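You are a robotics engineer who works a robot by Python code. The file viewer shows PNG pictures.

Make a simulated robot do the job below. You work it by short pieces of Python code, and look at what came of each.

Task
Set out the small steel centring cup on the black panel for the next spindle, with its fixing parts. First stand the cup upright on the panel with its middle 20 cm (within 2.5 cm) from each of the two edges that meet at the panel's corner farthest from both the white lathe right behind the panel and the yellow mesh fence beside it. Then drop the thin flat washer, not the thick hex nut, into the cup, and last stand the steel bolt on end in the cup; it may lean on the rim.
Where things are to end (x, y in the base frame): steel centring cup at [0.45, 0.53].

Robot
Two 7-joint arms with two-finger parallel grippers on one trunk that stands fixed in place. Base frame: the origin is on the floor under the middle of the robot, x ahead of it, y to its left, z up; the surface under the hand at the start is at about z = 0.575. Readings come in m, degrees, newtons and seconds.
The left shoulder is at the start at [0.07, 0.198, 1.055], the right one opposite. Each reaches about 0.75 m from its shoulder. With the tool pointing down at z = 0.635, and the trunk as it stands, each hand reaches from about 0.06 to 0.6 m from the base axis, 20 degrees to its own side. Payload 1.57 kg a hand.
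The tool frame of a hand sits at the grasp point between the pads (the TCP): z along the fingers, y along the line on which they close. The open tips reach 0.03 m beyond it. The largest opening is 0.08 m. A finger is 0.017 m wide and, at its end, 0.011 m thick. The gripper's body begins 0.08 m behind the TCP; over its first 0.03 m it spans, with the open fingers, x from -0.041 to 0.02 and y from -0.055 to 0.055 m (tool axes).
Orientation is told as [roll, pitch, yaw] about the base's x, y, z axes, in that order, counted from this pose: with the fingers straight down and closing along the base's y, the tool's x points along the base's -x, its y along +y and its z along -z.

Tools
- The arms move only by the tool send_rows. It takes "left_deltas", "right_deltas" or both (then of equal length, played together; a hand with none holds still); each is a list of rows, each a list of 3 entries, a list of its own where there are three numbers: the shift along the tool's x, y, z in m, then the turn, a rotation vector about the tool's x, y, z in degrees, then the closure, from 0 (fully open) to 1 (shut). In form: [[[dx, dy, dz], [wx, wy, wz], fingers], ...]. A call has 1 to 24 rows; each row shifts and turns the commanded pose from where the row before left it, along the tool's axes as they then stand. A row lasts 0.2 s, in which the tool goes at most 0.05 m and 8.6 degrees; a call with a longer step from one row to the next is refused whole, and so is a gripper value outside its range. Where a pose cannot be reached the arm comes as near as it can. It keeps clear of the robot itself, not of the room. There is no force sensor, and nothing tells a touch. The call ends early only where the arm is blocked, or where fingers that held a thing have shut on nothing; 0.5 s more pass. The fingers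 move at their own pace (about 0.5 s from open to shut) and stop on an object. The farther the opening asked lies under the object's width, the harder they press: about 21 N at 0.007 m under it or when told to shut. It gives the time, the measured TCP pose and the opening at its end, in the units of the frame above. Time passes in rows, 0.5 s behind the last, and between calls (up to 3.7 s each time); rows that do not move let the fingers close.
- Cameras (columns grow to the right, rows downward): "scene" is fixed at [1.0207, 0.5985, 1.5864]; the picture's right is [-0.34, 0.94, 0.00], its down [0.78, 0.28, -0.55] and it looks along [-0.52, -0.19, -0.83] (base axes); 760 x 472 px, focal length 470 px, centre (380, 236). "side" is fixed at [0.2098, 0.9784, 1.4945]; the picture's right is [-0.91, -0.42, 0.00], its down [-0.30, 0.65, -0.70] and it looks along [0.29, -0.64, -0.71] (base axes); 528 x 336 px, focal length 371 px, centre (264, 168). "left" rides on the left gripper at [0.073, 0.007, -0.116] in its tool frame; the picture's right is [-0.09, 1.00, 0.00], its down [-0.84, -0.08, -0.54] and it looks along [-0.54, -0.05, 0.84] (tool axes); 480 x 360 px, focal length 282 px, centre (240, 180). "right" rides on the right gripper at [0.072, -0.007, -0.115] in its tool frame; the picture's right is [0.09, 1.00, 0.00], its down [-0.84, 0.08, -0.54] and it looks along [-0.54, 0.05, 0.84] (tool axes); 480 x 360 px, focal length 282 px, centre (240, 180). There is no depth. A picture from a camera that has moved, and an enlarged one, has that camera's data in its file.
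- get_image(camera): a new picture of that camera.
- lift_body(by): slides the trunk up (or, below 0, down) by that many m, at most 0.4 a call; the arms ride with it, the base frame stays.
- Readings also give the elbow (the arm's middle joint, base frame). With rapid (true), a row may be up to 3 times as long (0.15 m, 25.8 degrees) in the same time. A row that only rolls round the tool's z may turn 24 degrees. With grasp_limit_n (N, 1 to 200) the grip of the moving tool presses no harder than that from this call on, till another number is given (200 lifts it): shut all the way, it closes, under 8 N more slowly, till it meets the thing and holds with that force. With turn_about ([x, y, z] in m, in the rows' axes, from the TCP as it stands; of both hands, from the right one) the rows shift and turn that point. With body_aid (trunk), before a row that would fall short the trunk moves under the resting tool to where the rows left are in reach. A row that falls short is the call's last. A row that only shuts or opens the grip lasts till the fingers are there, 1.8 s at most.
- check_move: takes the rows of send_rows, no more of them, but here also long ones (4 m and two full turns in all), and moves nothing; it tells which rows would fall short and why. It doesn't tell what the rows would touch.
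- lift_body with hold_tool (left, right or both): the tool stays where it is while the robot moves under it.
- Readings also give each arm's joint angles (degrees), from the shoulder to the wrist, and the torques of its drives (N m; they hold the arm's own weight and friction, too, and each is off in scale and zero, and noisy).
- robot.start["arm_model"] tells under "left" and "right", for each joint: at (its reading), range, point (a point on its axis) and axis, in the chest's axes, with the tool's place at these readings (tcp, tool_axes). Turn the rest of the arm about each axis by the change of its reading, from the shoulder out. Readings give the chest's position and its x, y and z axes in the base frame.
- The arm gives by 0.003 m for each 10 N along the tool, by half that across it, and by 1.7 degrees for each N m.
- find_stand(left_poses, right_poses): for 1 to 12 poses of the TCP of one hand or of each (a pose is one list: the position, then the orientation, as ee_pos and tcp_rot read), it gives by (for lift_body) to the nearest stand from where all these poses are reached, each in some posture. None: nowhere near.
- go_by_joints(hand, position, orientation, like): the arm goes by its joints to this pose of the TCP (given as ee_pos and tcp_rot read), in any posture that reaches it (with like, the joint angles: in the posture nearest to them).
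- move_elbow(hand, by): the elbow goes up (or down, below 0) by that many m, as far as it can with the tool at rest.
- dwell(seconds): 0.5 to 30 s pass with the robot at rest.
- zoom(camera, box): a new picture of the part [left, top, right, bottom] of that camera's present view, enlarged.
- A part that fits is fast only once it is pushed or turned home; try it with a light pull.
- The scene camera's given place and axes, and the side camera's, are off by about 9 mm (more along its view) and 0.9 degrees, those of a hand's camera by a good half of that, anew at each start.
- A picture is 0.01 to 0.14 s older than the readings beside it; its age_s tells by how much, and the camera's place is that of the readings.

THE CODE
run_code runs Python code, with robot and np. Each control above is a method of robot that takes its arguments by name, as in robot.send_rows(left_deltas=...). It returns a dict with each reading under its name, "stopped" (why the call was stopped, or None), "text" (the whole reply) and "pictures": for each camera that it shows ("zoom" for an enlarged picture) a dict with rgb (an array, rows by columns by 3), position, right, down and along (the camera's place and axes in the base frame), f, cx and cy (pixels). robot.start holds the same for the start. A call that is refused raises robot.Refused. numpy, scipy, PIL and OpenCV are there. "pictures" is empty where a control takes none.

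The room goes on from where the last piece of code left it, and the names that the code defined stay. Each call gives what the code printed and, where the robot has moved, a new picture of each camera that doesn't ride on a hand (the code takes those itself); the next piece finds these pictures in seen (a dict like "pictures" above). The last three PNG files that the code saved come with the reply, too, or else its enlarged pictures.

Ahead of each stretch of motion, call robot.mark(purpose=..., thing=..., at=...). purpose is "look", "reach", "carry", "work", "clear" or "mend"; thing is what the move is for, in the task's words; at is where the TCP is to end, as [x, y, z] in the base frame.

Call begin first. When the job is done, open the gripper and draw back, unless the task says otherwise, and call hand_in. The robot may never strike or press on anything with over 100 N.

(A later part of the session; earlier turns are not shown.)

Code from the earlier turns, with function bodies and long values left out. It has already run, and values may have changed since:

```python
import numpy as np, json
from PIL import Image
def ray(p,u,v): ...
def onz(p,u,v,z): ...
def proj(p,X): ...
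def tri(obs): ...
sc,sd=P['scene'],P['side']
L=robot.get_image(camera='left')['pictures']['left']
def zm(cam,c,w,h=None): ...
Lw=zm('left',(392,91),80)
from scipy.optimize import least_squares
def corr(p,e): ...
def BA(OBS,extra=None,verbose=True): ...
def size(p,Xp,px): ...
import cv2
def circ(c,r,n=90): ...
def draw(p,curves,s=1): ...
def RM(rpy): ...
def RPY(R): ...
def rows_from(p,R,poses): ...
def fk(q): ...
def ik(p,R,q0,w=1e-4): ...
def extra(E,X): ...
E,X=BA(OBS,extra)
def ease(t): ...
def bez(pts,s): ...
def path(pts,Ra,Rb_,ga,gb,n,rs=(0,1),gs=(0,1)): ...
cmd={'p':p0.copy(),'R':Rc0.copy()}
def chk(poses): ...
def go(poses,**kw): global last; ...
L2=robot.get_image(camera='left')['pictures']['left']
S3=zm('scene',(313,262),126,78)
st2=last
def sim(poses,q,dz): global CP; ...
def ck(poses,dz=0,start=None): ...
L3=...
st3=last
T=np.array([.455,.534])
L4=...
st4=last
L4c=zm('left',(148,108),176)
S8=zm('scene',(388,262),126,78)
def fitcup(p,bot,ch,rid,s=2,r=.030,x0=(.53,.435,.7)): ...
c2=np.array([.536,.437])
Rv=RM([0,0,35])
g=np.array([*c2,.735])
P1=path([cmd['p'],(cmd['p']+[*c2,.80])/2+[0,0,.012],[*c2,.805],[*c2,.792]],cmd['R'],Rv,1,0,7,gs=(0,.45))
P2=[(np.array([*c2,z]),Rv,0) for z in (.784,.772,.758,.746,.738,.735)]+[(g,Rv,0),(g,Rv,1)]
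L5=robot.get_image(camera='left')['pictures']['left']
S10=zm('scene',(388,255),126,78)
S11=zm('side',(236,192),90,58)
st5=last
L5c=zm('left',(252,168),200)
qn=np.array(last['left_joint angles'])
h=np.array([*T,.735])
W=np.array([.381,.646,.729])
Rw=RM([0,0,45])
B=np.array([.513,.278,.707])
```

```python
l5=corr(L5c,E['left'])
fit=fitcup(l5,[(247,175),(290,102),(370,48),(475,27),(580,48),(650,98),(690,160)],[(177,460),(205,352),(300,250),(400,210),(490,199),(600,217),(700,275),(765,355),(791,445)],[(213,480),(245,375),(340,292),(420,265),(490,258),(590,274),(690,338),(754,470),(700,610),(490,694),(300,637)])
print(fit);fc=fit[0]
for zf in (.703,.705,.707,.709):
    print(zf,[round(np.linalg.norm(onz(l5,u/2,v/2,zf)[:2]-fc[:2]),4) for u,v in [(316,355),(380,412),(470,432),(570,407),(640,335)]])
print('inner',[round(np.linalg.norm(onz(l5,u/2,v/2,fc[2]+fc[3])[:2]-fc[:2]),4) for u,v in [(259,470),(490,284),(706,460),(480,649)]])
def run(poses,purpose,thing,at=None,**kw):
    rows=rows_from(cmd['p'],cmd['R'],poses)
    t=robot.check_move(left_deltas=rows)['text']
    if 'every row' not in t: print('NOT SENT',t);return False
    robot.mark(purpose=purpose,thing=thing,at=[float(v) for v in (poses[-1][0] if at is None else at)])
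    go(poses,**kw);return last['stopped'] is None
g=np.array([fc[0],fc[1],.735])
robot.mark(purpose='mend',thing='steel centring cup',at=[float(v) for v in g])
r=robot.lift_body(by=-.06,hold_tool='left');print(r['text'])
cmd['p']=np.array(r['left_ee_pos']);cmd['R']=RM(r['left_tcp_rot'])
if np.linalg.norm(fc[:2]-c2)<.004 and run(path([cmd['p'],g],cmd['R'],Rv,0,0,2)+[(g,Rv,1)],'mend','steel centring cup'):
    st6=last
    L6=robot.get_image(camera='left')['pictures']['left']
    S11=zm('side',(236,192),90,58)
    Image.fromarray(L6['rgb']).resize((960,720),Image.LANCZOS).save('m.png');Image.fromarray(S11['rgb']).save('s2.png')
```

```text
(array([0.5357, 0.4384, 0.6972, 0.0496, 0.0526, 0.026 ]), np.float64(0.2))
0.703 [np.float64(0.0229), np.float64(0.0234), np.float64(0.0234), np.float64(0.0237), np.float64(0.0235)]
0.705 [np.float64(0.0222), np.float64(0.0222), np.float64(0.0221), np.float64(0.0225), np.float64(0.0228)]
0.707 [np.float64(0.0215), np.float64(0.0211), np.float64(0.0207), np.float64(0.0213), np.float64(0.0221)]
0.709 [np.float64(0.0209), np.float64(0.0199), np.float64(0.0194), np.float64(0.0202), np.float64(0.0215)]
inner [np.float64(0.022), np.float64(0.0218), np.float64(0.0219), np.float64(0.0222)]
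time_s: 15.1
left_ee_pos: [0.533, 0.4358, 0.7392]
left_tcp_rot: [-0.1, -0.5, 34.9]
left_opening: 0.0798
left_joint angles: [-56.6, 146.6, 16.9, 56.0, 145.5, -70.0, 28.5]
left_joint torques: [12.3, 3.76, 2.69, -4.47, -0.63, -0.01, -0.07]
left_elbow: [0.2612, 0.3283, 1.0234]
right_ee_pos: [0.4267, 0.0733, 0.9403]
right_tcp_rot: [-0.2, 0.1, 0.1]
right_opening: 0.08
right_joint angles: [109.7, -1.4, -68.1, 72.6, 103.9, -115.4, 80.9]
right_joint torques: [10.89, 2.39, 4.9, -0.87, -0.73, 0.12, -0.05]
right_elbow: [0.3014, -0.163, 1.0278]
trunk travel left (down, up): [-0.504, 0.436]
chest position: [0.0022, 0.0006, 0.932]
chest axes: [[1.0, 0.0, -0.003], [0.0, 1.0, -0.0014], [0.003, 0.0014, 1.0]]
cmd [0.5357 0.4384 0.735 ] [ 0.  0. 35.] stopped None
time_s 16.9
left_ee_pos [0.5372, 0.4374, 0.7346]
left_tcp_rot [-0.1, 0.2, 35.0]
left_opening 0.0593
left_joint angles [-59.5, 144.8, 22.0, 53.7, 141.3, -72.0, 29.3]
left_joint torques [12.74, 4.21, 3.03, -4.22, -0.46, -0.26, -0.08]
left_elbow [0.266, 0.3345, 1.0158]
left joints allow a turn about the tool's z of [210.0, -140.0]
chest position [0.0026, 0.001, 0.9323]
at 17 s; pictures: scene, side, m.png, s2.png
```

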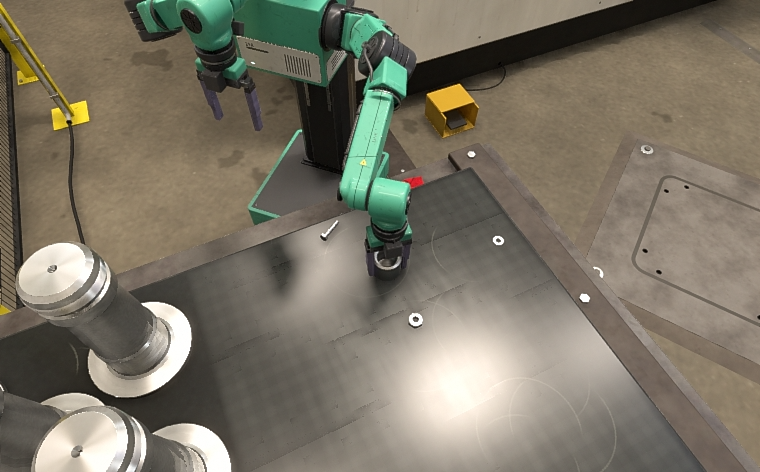

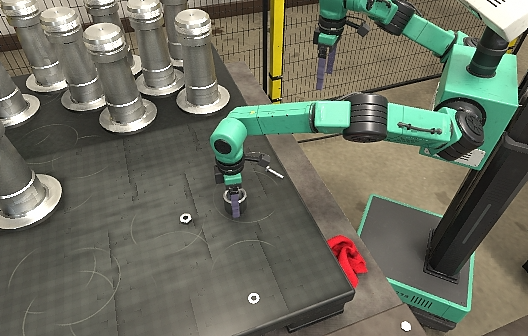

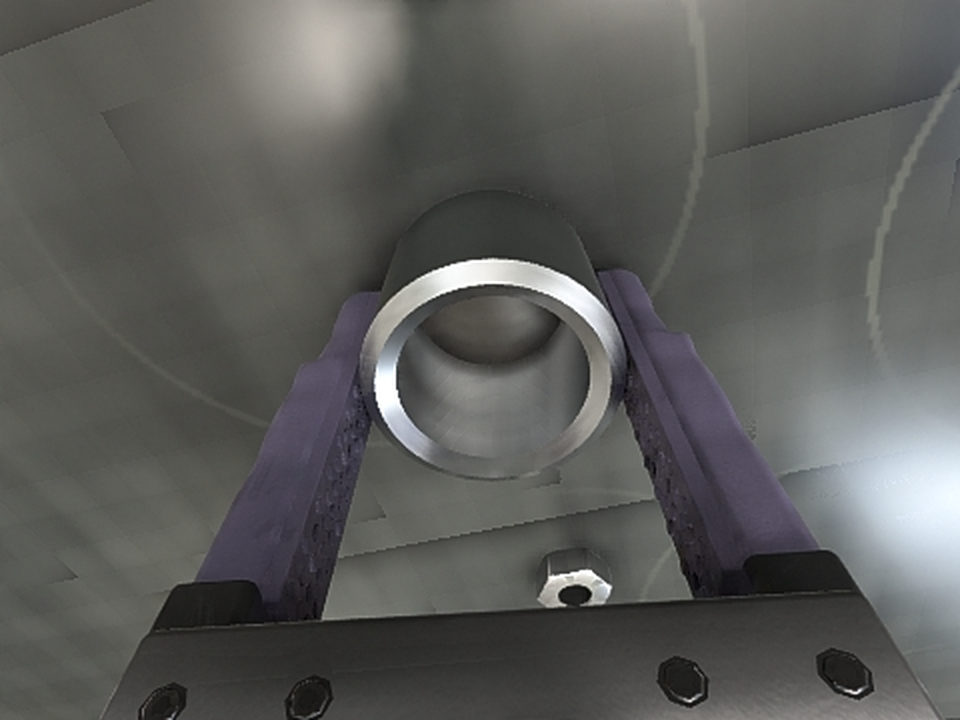

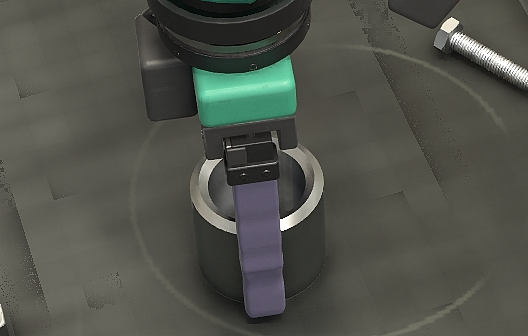

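```python
h=np.array([*T,.735]);Rv2=RM([0,0,45])
PC=path([g,g+[0,0,.02],h+[0,0,.02],h],Rv,Rv2,1,1,13,rs=(.15,.85))
run(PC,'carry','steel centring cup')
st7=last
L7=robot.get_image(camera='left')['pictures']['left'];L7c=zm('left',(247,168),200)
S12=zm('side',proj(corr(sd,E['side']),[*T,.73]),90,58)
Image.fromarray(np.hstack([L7['rgb'],L7c['rgb']])).resize((1920,720),Image.LANCZOS).save('m.png');Image.fromarray(S12['rgb']).save('s2.png')
```

```text
cmd [0.455 0.534 0.735] [ 0.  0. 45.] stopped None
time_s 19.8
left_ee_pos [0.4551, 0.5345, 0.735]
left_tcp_rot [0.0, 0.4, 45.0]
left_opening 0.0593
left_joint angles [-47.5, 123.5, 21.5, 64.3, 124.5, -74.4, 34.2]
left_joint torques [11.4, 7.91, 5.41, -3.94, -0.89, 0.06, -0.06]
left_elbow [0.1946, 0.4016, 1.009]
left joints allow a turn about the tool's z of [210.0, -150.0]
chest position [0.0024, 0.0017, 0.9313]
at 20 s; pictures: scene, side, m.png, s2.png
```

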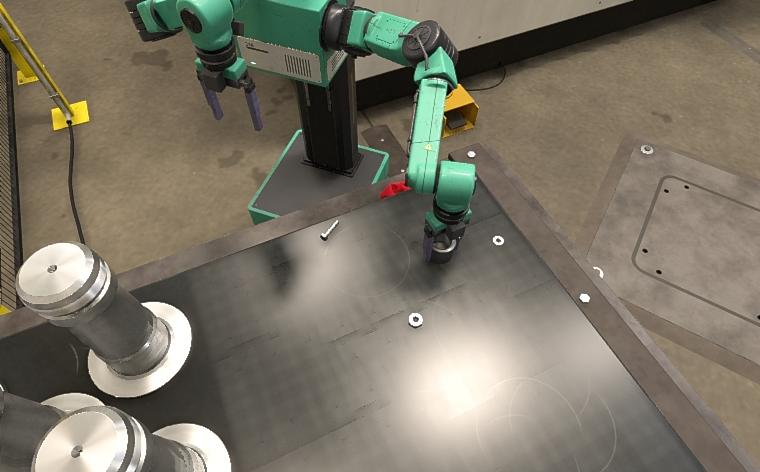

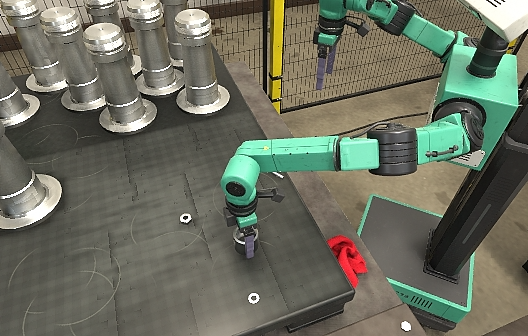

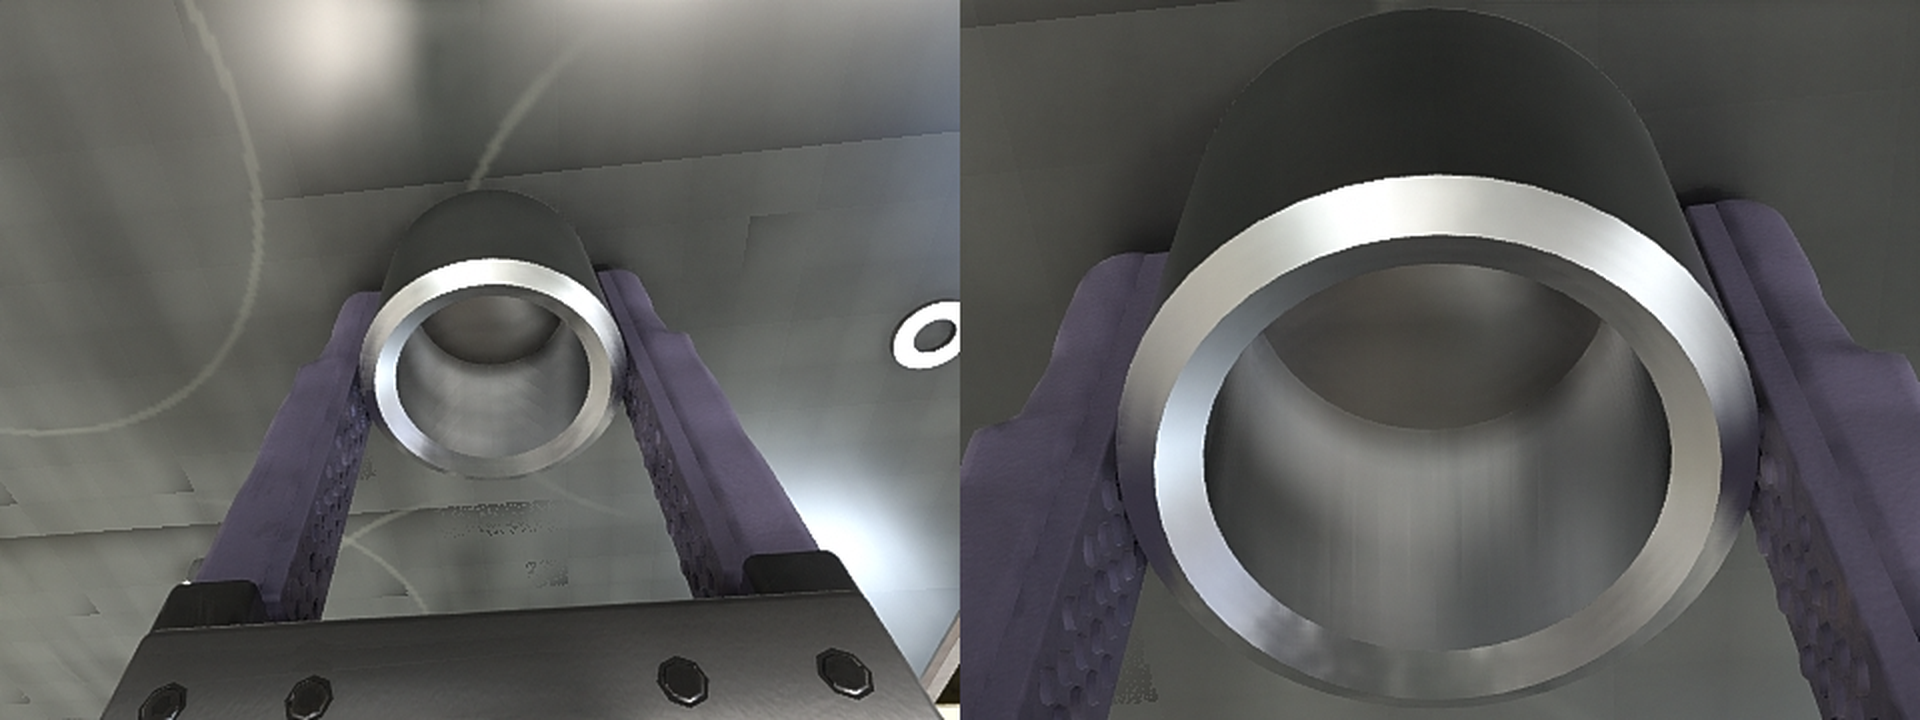

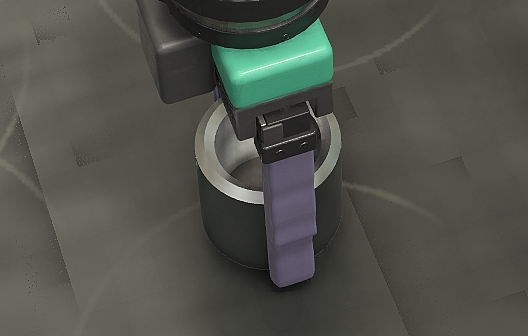

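```python
print(onz(corr(L7,E['left']),935/2,335/2,.700),tri([(corr(L7,E['left']),935/2,335/2),(corr(Lw,E['left']),239,181)]))
W=np.array([.381,.647,.742]);Rw=Rv2
P1=[(h,Rv2,0)]+[(h+[0,0,d],Rv2,0) for d in (.008,.024,.042,.054)]
top=h+[0,0,.054]
P2=[(bez([top,top+[0,0,.014]+(W-h)*[.15,.15,0],h+(W-h)*[.85,.85,0]+[0,0,.068],W],s),Rw,gg) for s,gg in zip((.12,.26,.41,.56,.7,.82,.92,.98,1),(0,.1,.25,.4,.5,.5,.5,.5,.5))]
for p,_,gg in P2: print(p.round(3),round(np.linalg.norm(p[:2]-T),3))
t=robot.check_move(left_deltas=rows_from(cmd['p'],cmd['R'],P1+P2+[(W-[0,0,.016],Rw,.5)]))['text'];print(t)
if 'every row' in t:
    run(P1,'clear','steel centring cup') and run(P2,'reach','thin flat washer',at=[W[0],W[1],.728])
    st8=last
    L8=robot.get_image(camera='left')['pictures']['left'];L8c=zm('left',(245,150),120)
    S13=zm('side',(254,290),90,58);S14=zm('scene',(498,235),126,78)
    Image.fromarray(np.hstack([L8['rgb'],L8c['rgb']])).resize((1920,720),Image.LANCZOS).save('m.png');Image.fromarray(S13['rgb']).save('s1.png');Image.fromarray(S14['rgb']).save('s2.png')
```

```text
[0.37985348 0.64621671 0.7       ] (array([0.37938486, 0.64786289, 0.69814552]), [array([ 0. , -0.5]), array([0.9, 1. ])])
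[0.449 0.543 0.793] 0.01
[0.44  0.558 0.796] 0.028
[0.426 0.578 0.796] 0.052
[0.412 0.599 0.791] 0.078
[0.4   0.618 0.782] 0.101
[0.39  0.633 0.769] 0.118
[0.384 0.642 0.755] 0.129
[0.382 0.646 0.746] 0.134
[0.381 0.647 0.742] 0.135
every row is in reach
cmd [0.455 0.534 0.789] [ 0.  0. 45.] stopped None
time_s 21.8
left_ee_pos [0.4553, 0.5322, 0.7889]
left_tcp_rot [-0.1, 0.4, 45.0]
left_opening 0.0802
left_joint angles [-42.1, 124.9, 22.5, 61.6, 124.4, -82.3, 33.5]
left_joint torques [9.18, 7.82, 4.6, -3.12, -0.57, -0.1, -0.1]
left_elbow [0.1915, 0.4004, 1.0255]
left joints allow a turn about the tool's z of [210.0, -150.0]
chest position [0.0018, 0.0016, 0.929]
cmd [0.381 0.647 0.742] [ 0.  0. 45.] stopped None
time_s 24.2
left_ee_pos [0.3811, 0.6469, 0.7439]
left_tcp_rot [0.3, 0.0, 44.9]
left_opening 0.0402
left_joint angles [-60.9, 118.3, 30.7, 35.0, 124.7, -83.2, 9.0]
left_joint torques [8.96, 5.56, 2.27, -2.63, -0.72, 0.02, -0.02]
left_elbow [0.1961, 0.4086, 0.972]
left joints allow a turn about the tool's z of [180.0, -170.0]
chest position [0.0017, 0.0019, 0.929]
at 24 s; pictures: scene, side, m.png, s1.png, s2.png
```

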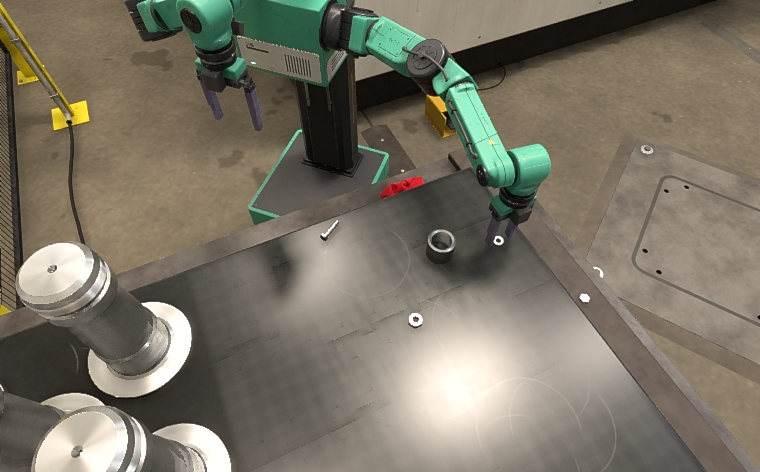

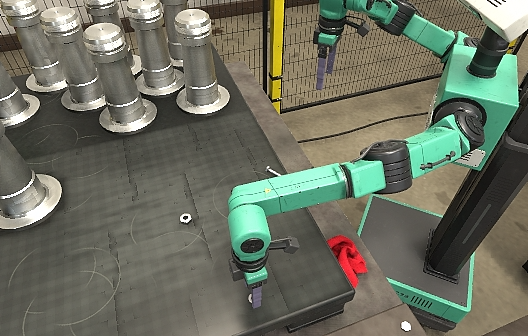

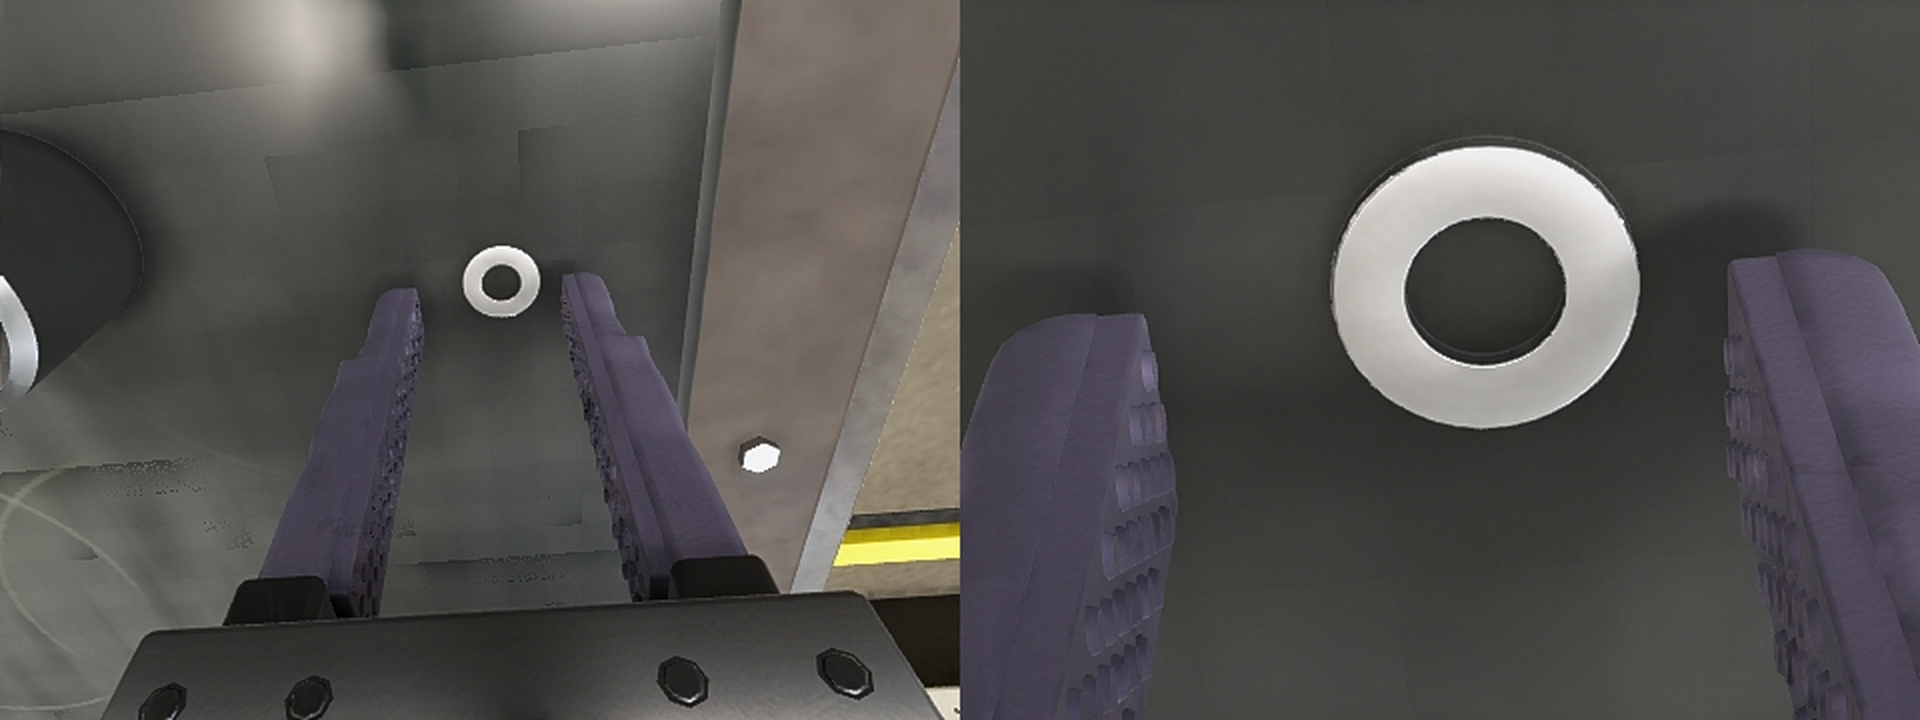

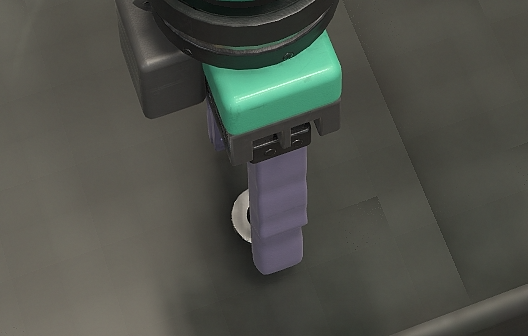

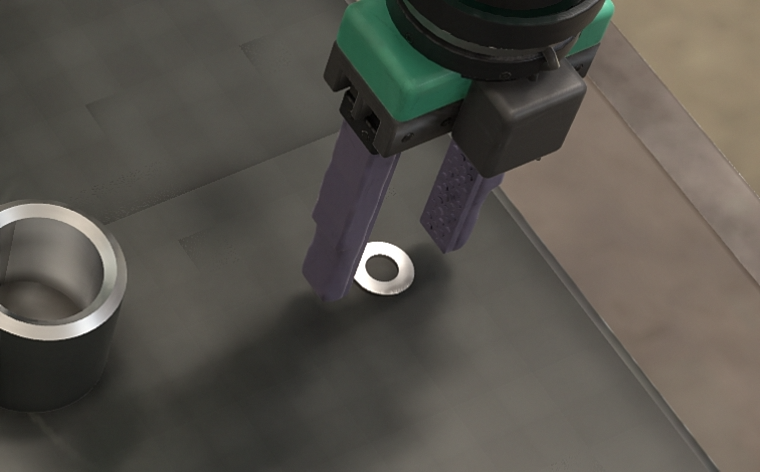

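```python
l8=corr(L8c,E['left'])
def ring(p,th=130):
    gr=cv2.cvtColor(p['rgb'],cv2.COLOR_RGB2GRAY);gr=cv2.resize(gr,None,fx=4,fy=4,interpolation=cv2.INTER_CUBIC)
    cs,hier=cv2.findContours((gr>th).astype(np.uint8),cv2.RETR_CCOMP,cv2.CHAIN_APPROX_NONE)
    cs=sorted(cs,key=cv2.contourArea)[::-1]
    return [(c_[:,0,:]+.5)/4 for c_ in cs[:2]]
def cfit(P):
    A=np.c_[2*P[:,:2],np.ones(len(P))];s=np.linalg.lstsq(A,(P[:,:2]**2).sum(1),rcond=None)[0];return s[:2].round(4),round(2*np.sqrt(s[2]+s[0]**2+s[1]**2),5)
o8,i8=ring(L8c);o0,i0=ring(Lw,150)
for z in (.696,.698,.700,.702,.704):
    print(z,cfit(np.array([onz(l8,*q,z) for q in o8[::10]])),cfit(np.array([onz(l8,*q,z) for q in i8[::10]]))[1],'| far',cfit(np.array([onz(corr(Lw,E['left']),*q,z) for q in o0[::5]])))
cw=((1486-960)/2,291/2)
print('L7-L8',tri([(corr(L7,E['left']),934/2,335/2),(l8,*cw)]))
print('mark',tri([(corr(L7,E['left']),750/2,217/2),(corr(L8,E['left']),265/2,157/2)]))
# scene camera relative to the fingertips
pm=np.array(st8['left_ee_pos']);Rm=RM(st8['left_tcp_rot']);s14=corr(S14,E['scene'])
for t_ in [(-.0085,.0201,.03),(.0085,.0201,.03),(-.0085,-.0201,.03)]: print(t_,proj(s14,pm+Rm@t_).round(1),(proj(l8,pm+Rm@t_)*2+[960,0]).round(0))
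print('scene-L8',tri([(s14,381.5,268),(l8,*cw)]))
print('thick',onz(l8,263,146/2,.700),[onz(l8,263,135/2,z).round(4) for z in (.698,.6975,.697)])
print('edge',onz(corr(L8,E['left']),742/2,0,.694),onz(corr(L8,E['left']),690/2,420/2,.694))
Image.fromarray(S14['rgb'][180:330,280:520]).resize((1200,750),Image.LANCZOS).save('s2.png')
```

```text
0.696 (array([0.3807, 0.6496]), np.float64(0.02412)) 0.01276 | far (array([0.38  , 0.6486]), np.float64(0.0239))
0.698 (array([0.3801, 0.6489]), np.float64(0.02382)) 0.01261 | far (array([0.3794, 0.6476]), np.float64(0.02378))
0.7 (array([0.3794, 0.6482]), np.float64(0.02353)) 0.01245 | far (array([0.3787, 0.6466]), np.float64(0.02367))
0.702 (array([0.3788, 0.6476]), np.float64(0.02323)) 0.01229 | far (array([0.3781, 0.6456]), np.float64(0.02355))
0.704 (array([0.3781, 0.6469]), np.float64(0.02294)) 0.01214 | far (array([0.3775, 0.6446]), np.float64(0.02344))
L7-L8 (array([0.37989733, 0.64883363, 0.69758531]), [array([-0.1,  0.4]), array([ 0.3, -1.7])])
mark (array([0.39341579, 0.57375079, 0.696041  ]), [array([-0. ,  0.3]), array([ 0. , -0.3])])
(-0.0085, 0.0201, 0.03) [449.7 253.9] [1748.  460.]
(0.0085, 0.0201, 0.03) [424.2 219.2] [1745.  246.]
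(-0.0085, -0.0201, 0.03) [356.8 292.4] [1204.  504.]
scene-L8 (array([0.37878764, 0.64654026, 0.70220831]), [array([ 2.5, -0.2]), array([-5.4, -2.9])])
thick [0.3704838  0.64057959 0.7       ] [array([0.3704, 0.6406, 0.698 ]), array([0.3705, 0.6407, 0.6975]), array([0.3706, 0.6408, 0.697 ])]
edge [0.28595981 0.64632567 0.694     ] [0.37894774 0.74064541 0.694     ]
at 24 s; pictures: s2.png
```

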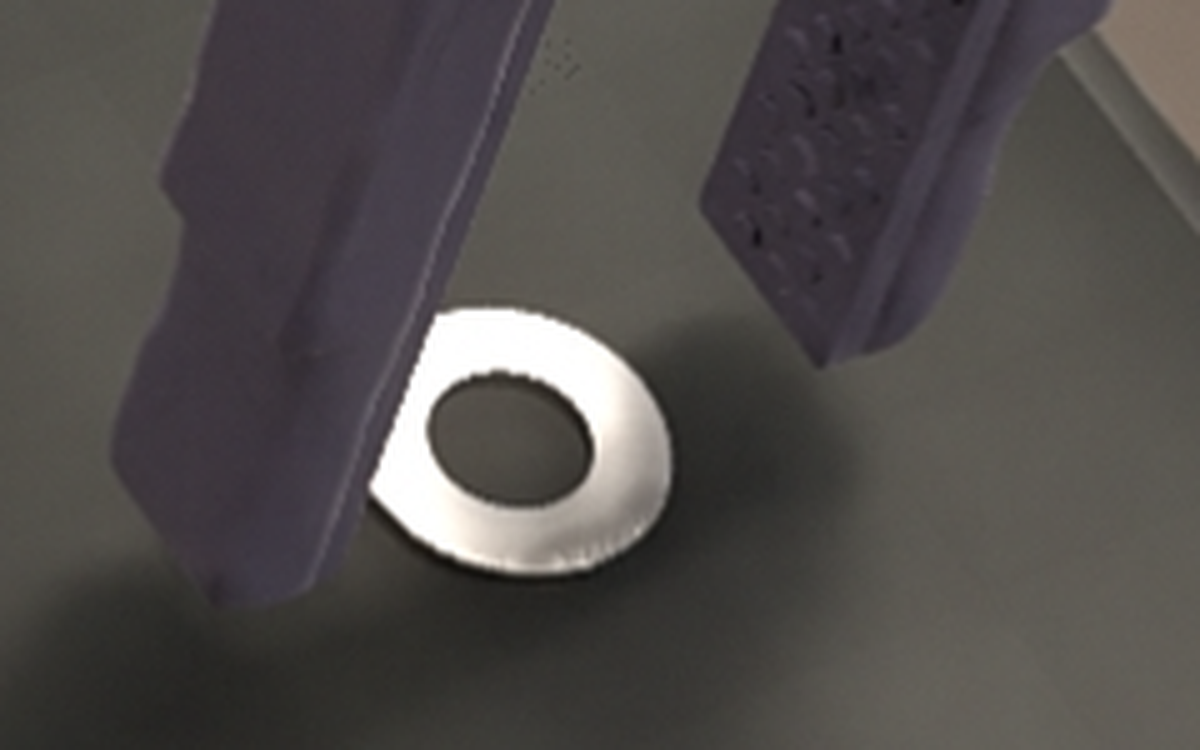

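```python
ft=tri([(s14,419.8,221),(l8,(1728-960)/2,261/2)]);wt=tri([(s14,382.2,267.8),(l8,*cw)])
print(ft,wt,'rel (tool)',Rm.T@(wt[0]-ft[0]))
for s_,Lp in ((robot.start,L),(st2,L2),(st3,L3),(st4,L4),(st5,L5),(st6,L6),(st7,L7),(st8,L8)):
    R_=RM(s_['left_tcp_rot']);print((R_.T@(Lp['position']-s_['left_ee_pos'])).round(4),(R_.T@Lp['along']).round(4),(R_.T@Lp['right']).round(4))
print(L8c['position'],L8['position'],L8c['f'],L8c['cx'],L8c['cy'])
s13=corr(S13,E['side'])
print([proj(s13,pm+Rm@t_).round(1) for t_ in [(-.0085,.029,.03),(.0085,.029,.03)]],proj(s13,wt[0]))
```

```text
(array([0.36231705, 0.65430466, 0.71466325]), [array([ 1.4, -0.3]), array([-3.5, -1.7])]) (array([0.37873343, 0.64663773, 0.70230846]), [array([ 2.2, -0.2]), array([-4.7, -2.5])]) rel (tool) [-0.00621651 -0.0170831   0.01226551]
[ 0.0743  0.0076 -0.1154] [-0.5404 -0.0494  0.84  ] [-9.160e-02  9.958e-01 -4.000e-04]
[ 0.0725  0.008  -0.1172] [-0.5399 -0.0502  0.8401] [-0.0955  0.9954 -0.0018]
[ 0.0722  0.0068 -0.1161] [-0.5407 -0.0497  0.8397] [-9.140e-02  9.959e-01  2.000e-04]
[ 0.0737  0.0052 -0.1152] [-0.5415 -0.0487  0.8393] [-0.0922  0.9957 -0.0017]
[ 0.072   0.0082 -0.1159] [-0.5391 -0.0497  0.8407] [-9.150e-02  9.958e-01  2.000e-04]
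[ 0.0753  0.0071 -0.1154] [-0.5403 -0.0487  0.84  ] [-0.0925  0.9957 -0.0017]
[ 0.0738  0.0045 -0.1159] [-0.5412 -0.0498  0.8394] [-0.0931  0.9957 -0.001 ]
[ 0.0729  0.0061 -0.115 ] [-0.5382 -0.0496  0.8415] [-9.04e-02  9.96e-01  9.00e-04]
[0.3256 0.5993 0.8589] [0.3256 0.5993 0.8589] 1129.7 220.0 300.0
[array([258.8, 275.4]), array([302.3, 259.7])] [261.18782791 212.35427746]
at 24 s; pictures: none, as the robot has not moved
```

```python
Wg=cmd['p']+Rw@[.0015,.0035,.0153]
a=cmd['p'].copy()
P=[(a+Rw@[.0012,.003,.006],Rw,.5),(a+Rw@[.0015,.0035,.0115],Rw,.5),(a+Rw@[.0015,.0035,.0143],Rw,.5),(Wg,Rw,.5)]
run(P,'reach','thin flat washer')
st9=last
L9c=zm('left',(245,150),120);S15=zm('scene',(498,235),126,78);S16=zm('side',(254,290),90,58)
Image.fromarray(L9c['rgb']).resize((960,720),Image.LANCZOS).save('m.png');Image.fromarray(S15['rgb'][200:350,260:500]).resize((1200,750),Image.LANCZOS).save('s2.png');Image.fromarray(S16['rgb']).save('s1.png')
```

```text
cmd [0.3775 0.6484 0.7267] [ 0.  0. 45.] stopped None
time_s 25.1
left_ee_pos [0.3779, 0.6474, 0.729]
left_tcp_rot [0.3, -0.1, 45.1]
left_opening 0.0403
left_joint angles [-60.8, 116.7, 29.9, 37.6, 124.3, -80.9, 9.7]
left_joint torques [7.62, 5.28, 2.41, -2.02, -0.39, -0.22, -0.05]
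left_elbow [0.196, 0.4143, 0.972]
left joints allow a turn about the tool's z of [180.0, -170.0]
chest position [0.0013, 0.0015, 0.929]
at 25 s; pictures: scene, side, m.png, s2.png, s1.png
```

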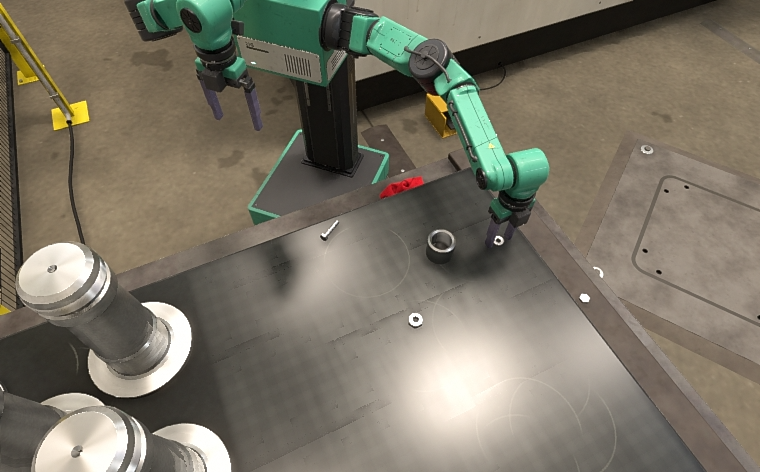

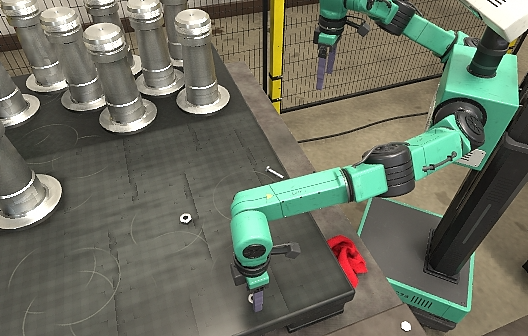

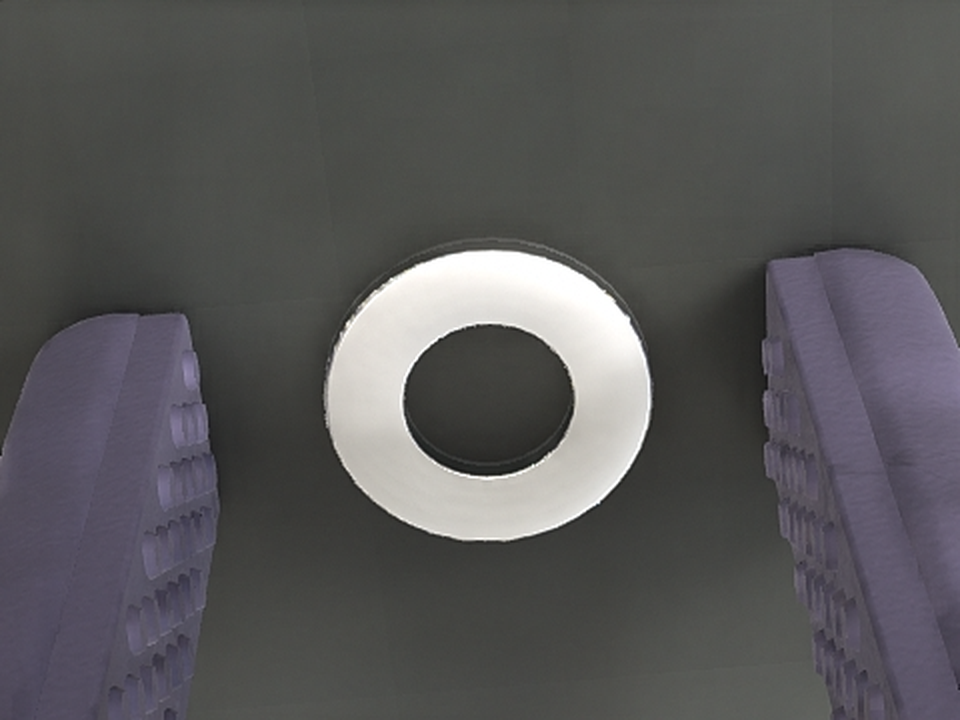

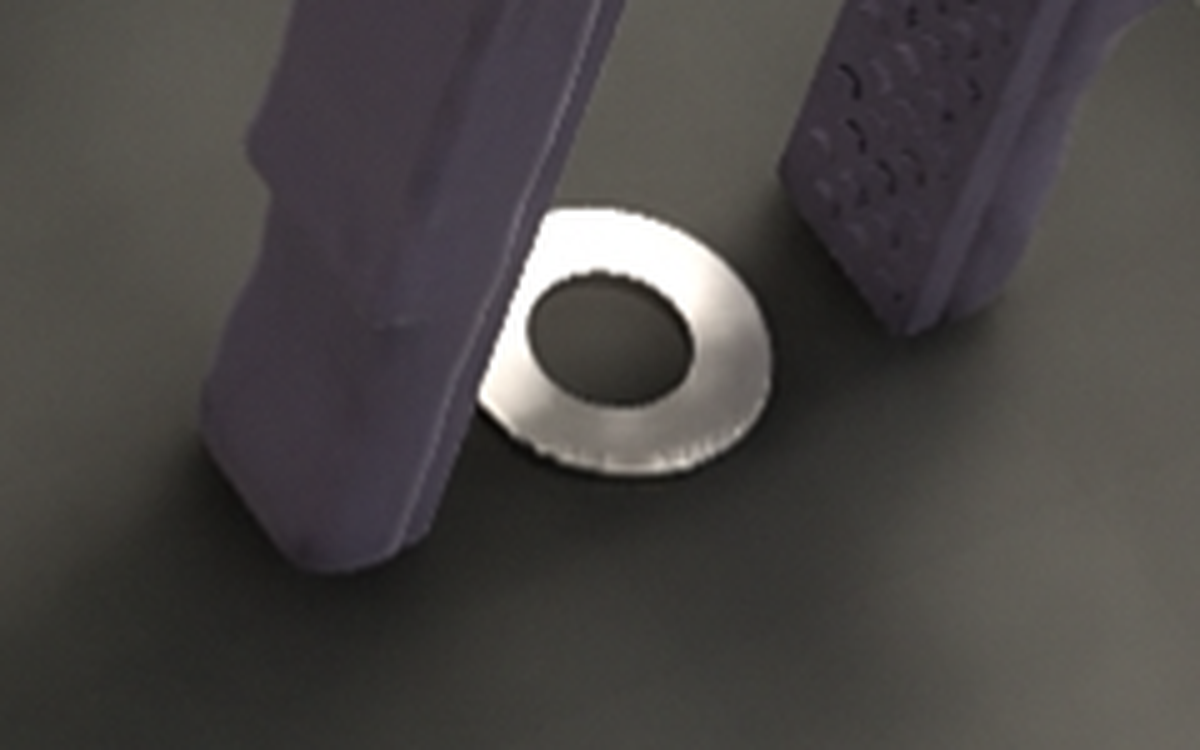

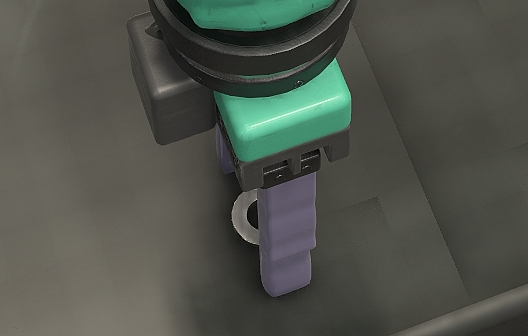

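```python
l9=corr(L9c,E['left']);s15=corr(S15,E['scene'])
ft=tri([(s15,260+779/5,200+172/5),(l9,768/2,261/2)]);wt=tri([(s15,382.2,267.8),(l9,489.5/2,399/2)])
print(ft,wt,'rel (tool)',Rm.T@(wt[0]-ft[0]),L9c['position'])
# same camera pose in the tool for both pictures; washer by its size
def toolcam(p):
    q=dict(p);q['position']=np.array([.0733,.0068,-.1158]);al=np.array([-.5403,-.0494,.8400]);ri=np.array([-.092,.9957,-.0006]);al/=np.linalg.norm(al);ri-=al*(ri@al);ri/=np.linalg.norm(ri)
    q['along']=al;q['right']=ri;q['down']=np.cross(al,ri);return corr(q,E['left'])
o9,i9=ring(L9c,150)
for z in (.026,.027,.028,.029,.030): print(z,cfit(np.array([onz(toolcam(L9c),*q,z) for q in o9[::10]])),z+.014,cfit(np.array([onz(toolcam(L8c),*q,z+.014) for q in o8[::10]])))
for uv in [(186,315),(220,505),(768,261),(770,472)]: print(onz(toolcam(L9c),uv[0]/2,uv[1]/2,.03).round(4))
```

```text
(array([0.35852405, 0.65448522, 0.70036214]), [array([-0.5, -0. ]), array([1.2, 0.6])]) (array([0.37853993, 0.64589898, 0.70157961]), [array([-0.1, -0.1]), array([0.1, 0.1])]) rel (tool) [-0.00811727 -0.02020396 -0.00132327] [0.3217 0.5984 0.8446]
0.026 (array([-0.0001, -0.0004]), np.float64(0.02303)) 0.04 (array([0.0015, 0.0027]), np.float64(0.02312))
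0.027 (array([-0.0006, -0.0005]), np.float64(0.02319)) 0.041 (array([0.0011, 0.0027]), np.float64(0.02326))
0.028 (array([-0.0011, -0.0005]), np.float64(0.02335)) 0.042 (array([0.0006, 0.0027]), np.float64(0.02341))
0.029 (array([-0.0017, -0.0005]), np.float64(0.02351)) 0.043000000000000003 (array([0.0001, 0.0027]), np.float64(0.02356))
0.03 (array([-0.0022, -0.0005]), np.float64(0.02367)) 0.044 (array([-0.0003,  0.0027]), np.float64(0.02371))
[ 0.0067 -0.0214  0.03  ]
[-0.009  -0.0213  0.03  ]
[0.007  0.0198 0.03  ]
[-0.01    0.0197  0.03  ]
at 25 s; pictures: none, as the robot has not moved
```

```python
Wg2=Wg+[0,0,-.0005]
run([(Wg2,Rw,.6),(Wg2,Rw,1)],'reach','thin flat washer')
L10c=zm('left',(245,150),120)
Image.fromarray(L10c['rgb']).resize((960,720),Image.LANCZOS).save('m.png')
S17=zm('scene',(440,245),126,78);Image.fromarray(S17['rgb']).save('s1.png')
```

```text
cmd [0.3775 0.6484 0.7262] [ 0.  0. 45.] stopped None
time_s 26.3
left_ee_pos [0.378, 0.6474, 0.7289]
left_tcp_rot [0.1, 0.0, 45.0]
left_opening 0.0229
left_joint angles [-62.1, 117.0, 30.9, 36.2, 124.9, -81.2, 9.0]
left_joint torques [6.71, 4.79, 1.85, -2.23, -0.49, -0.07, -0.06]
left_elbow [0.1977, 0.4117, 0.9725]
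left joints allow a turn about the tool's z of [180.0, -170.0]
chest position [0.0015, 0.0023, 0.9306]
at 26 s; pictures: scene, side, m.png, s1.png
```

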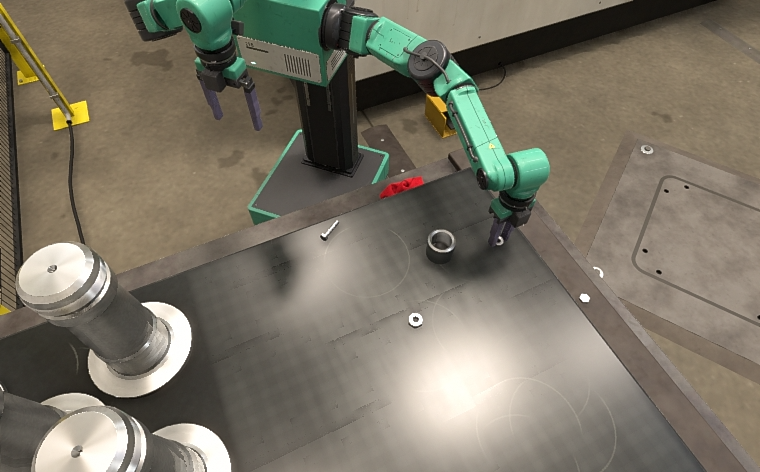

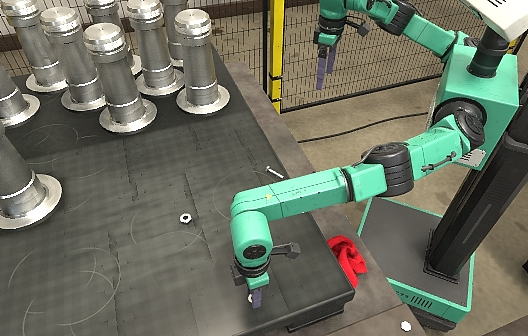

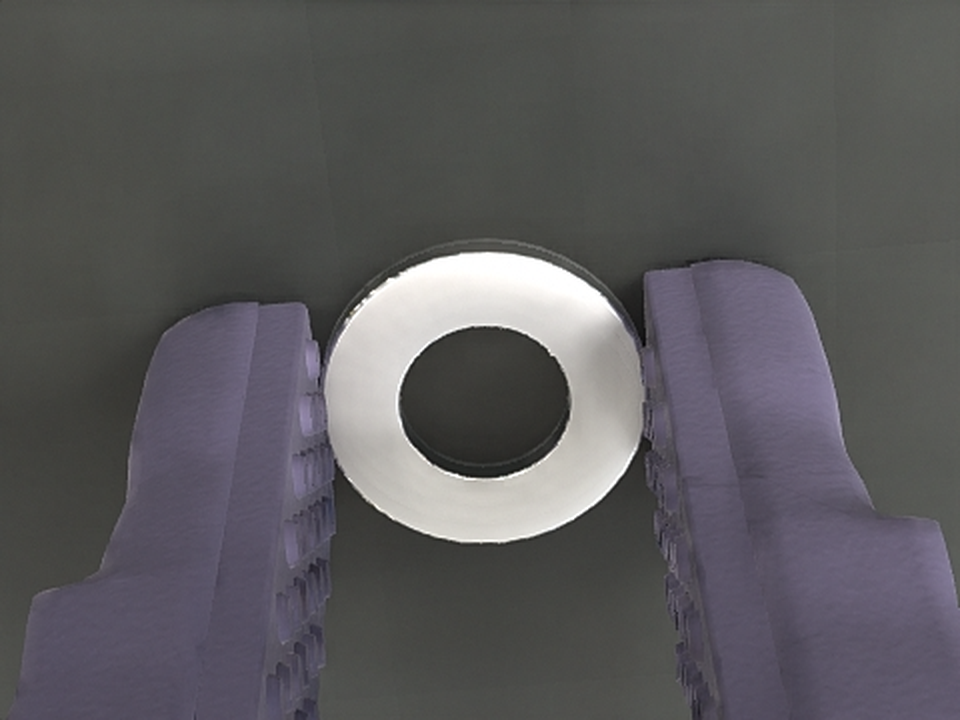

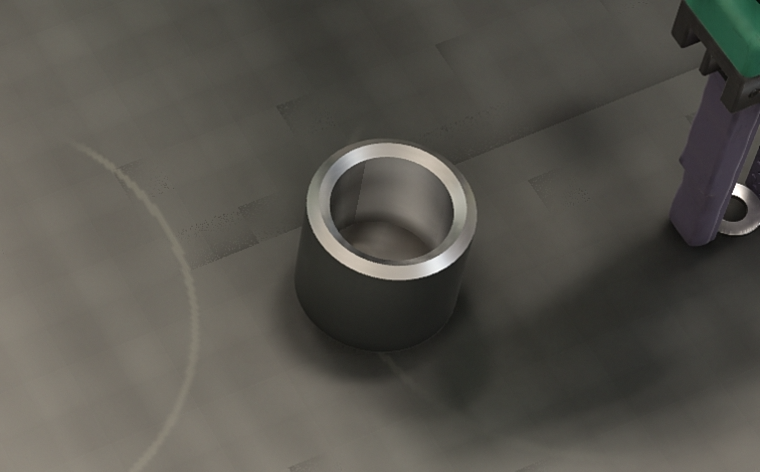

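```python
cs=onz(corr(S17,E['scene']),392,204.5,.752);cs_old=onz(corr(S8,E['scene']),379.5,203,.752)
print('cup by scene',cs,'with offset',cs[:2]+np.array([.536,.438])-cs_old[:2])
C=np.array([.4545,.533]);D=np.array([*C,.786]);a=cmd['p'].copy()
pts=[a,a+[0,0,.055],a+(D-a)*[.25,.25,0]+[0,0,.085],D+[0,0,.02],D]
P=path(pts,Rw,Rw,1,1,14)
for p,_,gg in P: print(p.round(3),round(np.linalg.norm(p[:2]-C),3))
run(P,'carry','thin flat washer')
st11=last
L11c=zm('left',(245,150),160);S18=zm('scene',(440,238),126,78)
Image.fromarray(L11c['rgb']).resize((960,720),Image.LANCZOS).save('m.png');Image.fromarray(S18['rgb']).save('s1.png')
```

```text
cup by scene [0.45515543 0.53037897 0.752     ] with offset [0.45714775 0.53160637]
[0.377 0.648 0.729] 0.139
[0.378 0.648 0.738] 0.138
[0.379 0.646 0.75 ] 0.136
[0.382 0.641 0.764] 0.13
[0.388 0.632 0.777] 0.119
[0.397 0.619 0.788] 0.103
[0.409 0.602 0.796] 0.082
[0.422 0.582 0.799] 0.059
[0.434 0.564 0.8  ] 0.037
[0.444 0.549 0.798] 0.019
[0.45  0.539 0.794] 0.008
[0.454 0.534 0.79 ] 0.002
[0.454 0.533 0.787] 0.0
[0.454 0.533 0.786] 0.0
cmd [0.4545 0.533  0.786 ] [ 0.  0. 45.] stopped None
time_s 29.4
left_ee_pos [0.455, 0.5307, 0.7872]
left_tcp_rot [0.1, 0.1, 45.0]
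left_opening 0.0229
left_joint angles [-41.1, 124.5, 21.6, 63.4, 124.0, -81.2, 34.4]
left_joint torques [9.58, 7.84, 4.47, -2.91, -0.69, 0.04, -0.07]
left_elbow [0.1906, 0.3997, 1.0293]
left joints allow a turn about the tool's z of [210.0, -150.0]
chest position [0.0018, 0.0022, 0.9313]
at 29 s; pictures: scene, side, m.png, s1.png
```

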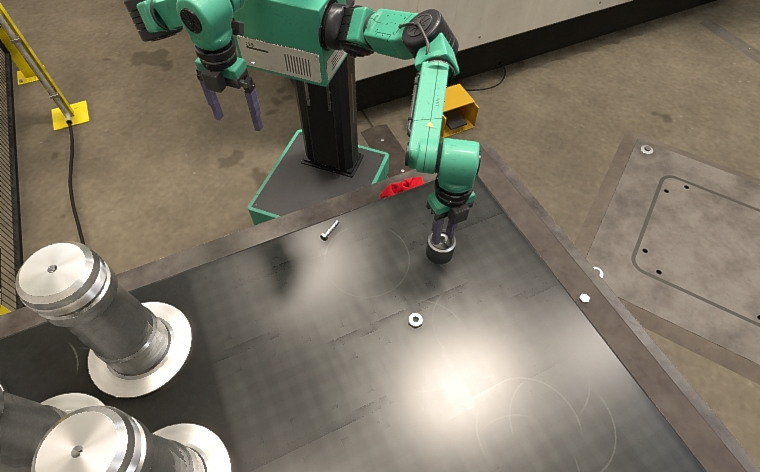

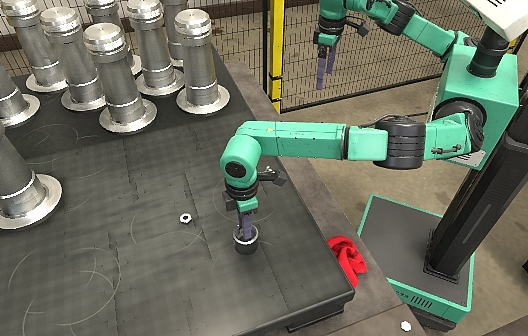

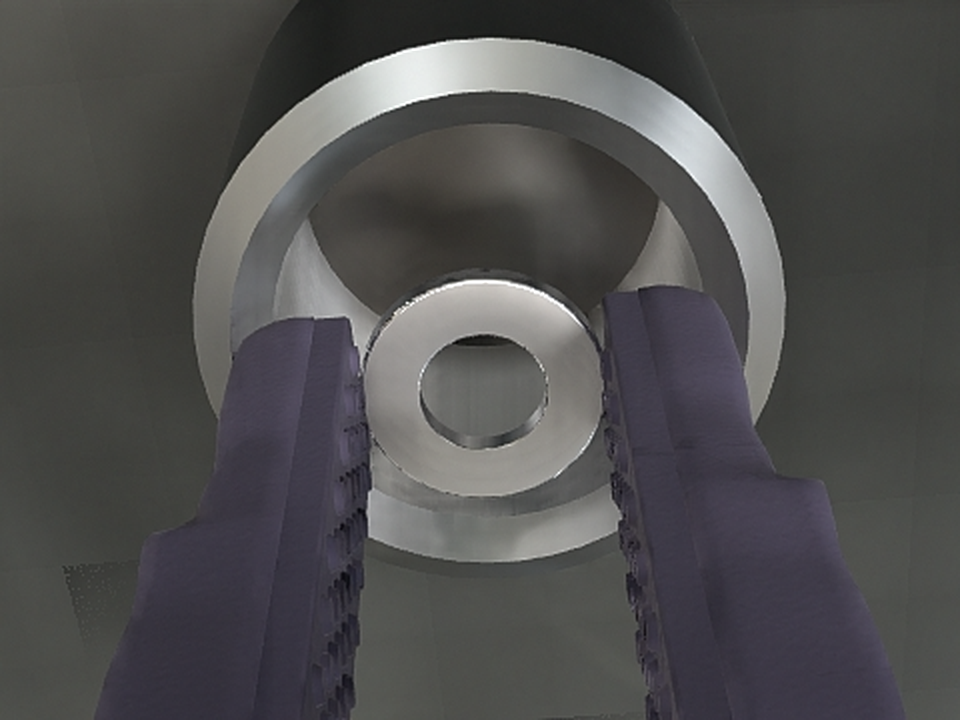

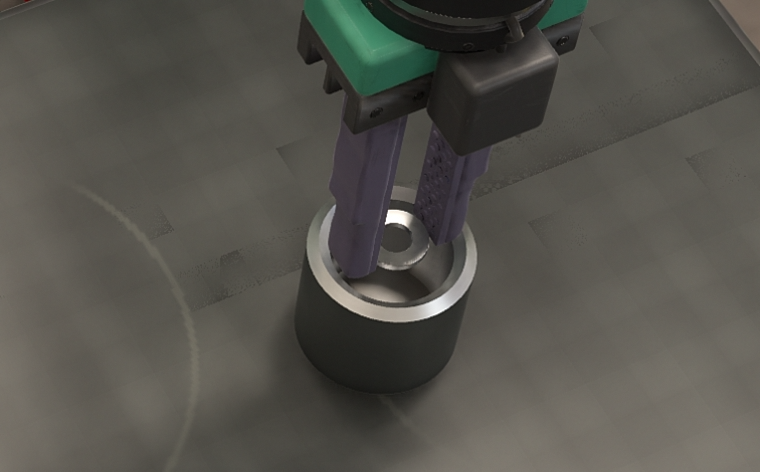

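```python
rid=[(232,320),(260,215),(350,122),(490,91),(620,122),(710,205),(749,320),(610,535),(490,561),(370,535)]
for z in (.033,.035,.037):
    f_=cfit(np.array([onz(toolcam(L11c),u/2,v/2,z) for u,v in rid]));print(z,f_)
print('cup in base',cfit(np.array([onz(corr(L11c,E['left']),u/2,v/2,.751) for u,v in rid])))
off=cfit(np.array([onz(toolcam(L11c),u/2,v/2,.035) for u,v in rid]))[0]
if np.linalg.norm(off-[-.001,-.0005])<.005:
    run([(D,Rw,.5)],'clear','thin flat washer')
    L12c=zm('left',(245,130),160);S19=zm('scene',(440,238),126,78)
    Image.fromarray(L12c['rgb']).resize((960,720),Image.LANCZOS).save('m.png');
    S20=zm('scene',(330,229),126,78);S21=zm('side',(275,172),88,56)
    Image.fromarray(S20['rgb'][136:336,260:500]).resize((960,800),Image.LANCZOS).save('s1.png')
    R2=robot.get_image(camera='right')['pictures']['right'];ub=proj(corr(R2,E['right']),(X['btip']+X['bhead'])/2);print(ub)
    R2b=zm('right',ub,80);Image.fromarray(R2b['rgb']).resize((960,720),Image.LANCZOS).save('s2.png')
```

```text
0.033 (array([ 0.0012, -0.    ]), np.float64(0.05035))
0.035 (array([ 0.0003, -0.0001]), np.float64(0.05102))
0.037 (array([-0.0007, -0.0001]), np.float64(0.0517))
cup in base (array([0.4567, 0.5315]), np.float64(0.05177))
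cmd [0.4545 0.533  0.786 ] [ 0.  0. 45.] stopped None
time_s 30.0
left_ee_pos [0.4545, 0.5312, 0.787]
left_tcp_rot [0.1, 0.1, 45.0]
left_opening 0.0397
left_joint angles [-41.2, 124.5, 21.6, 63.3, 124.0, -81.3, 34.2]
left_joint torques [9.45, 7.17, 4.47, -2.89, -0.67, -0.02, -0.05]
left_elbow [0.1869, 0.3968, 1.0277]
left joints allow a turn about the tool's z of [210.0, -150.0]
chest position [0.0018, 0.0022, 0.9313]
[389.41618184 134.51455002]
at 30 s; pictures: scene, side, m.png, s1.png, s2.png
```

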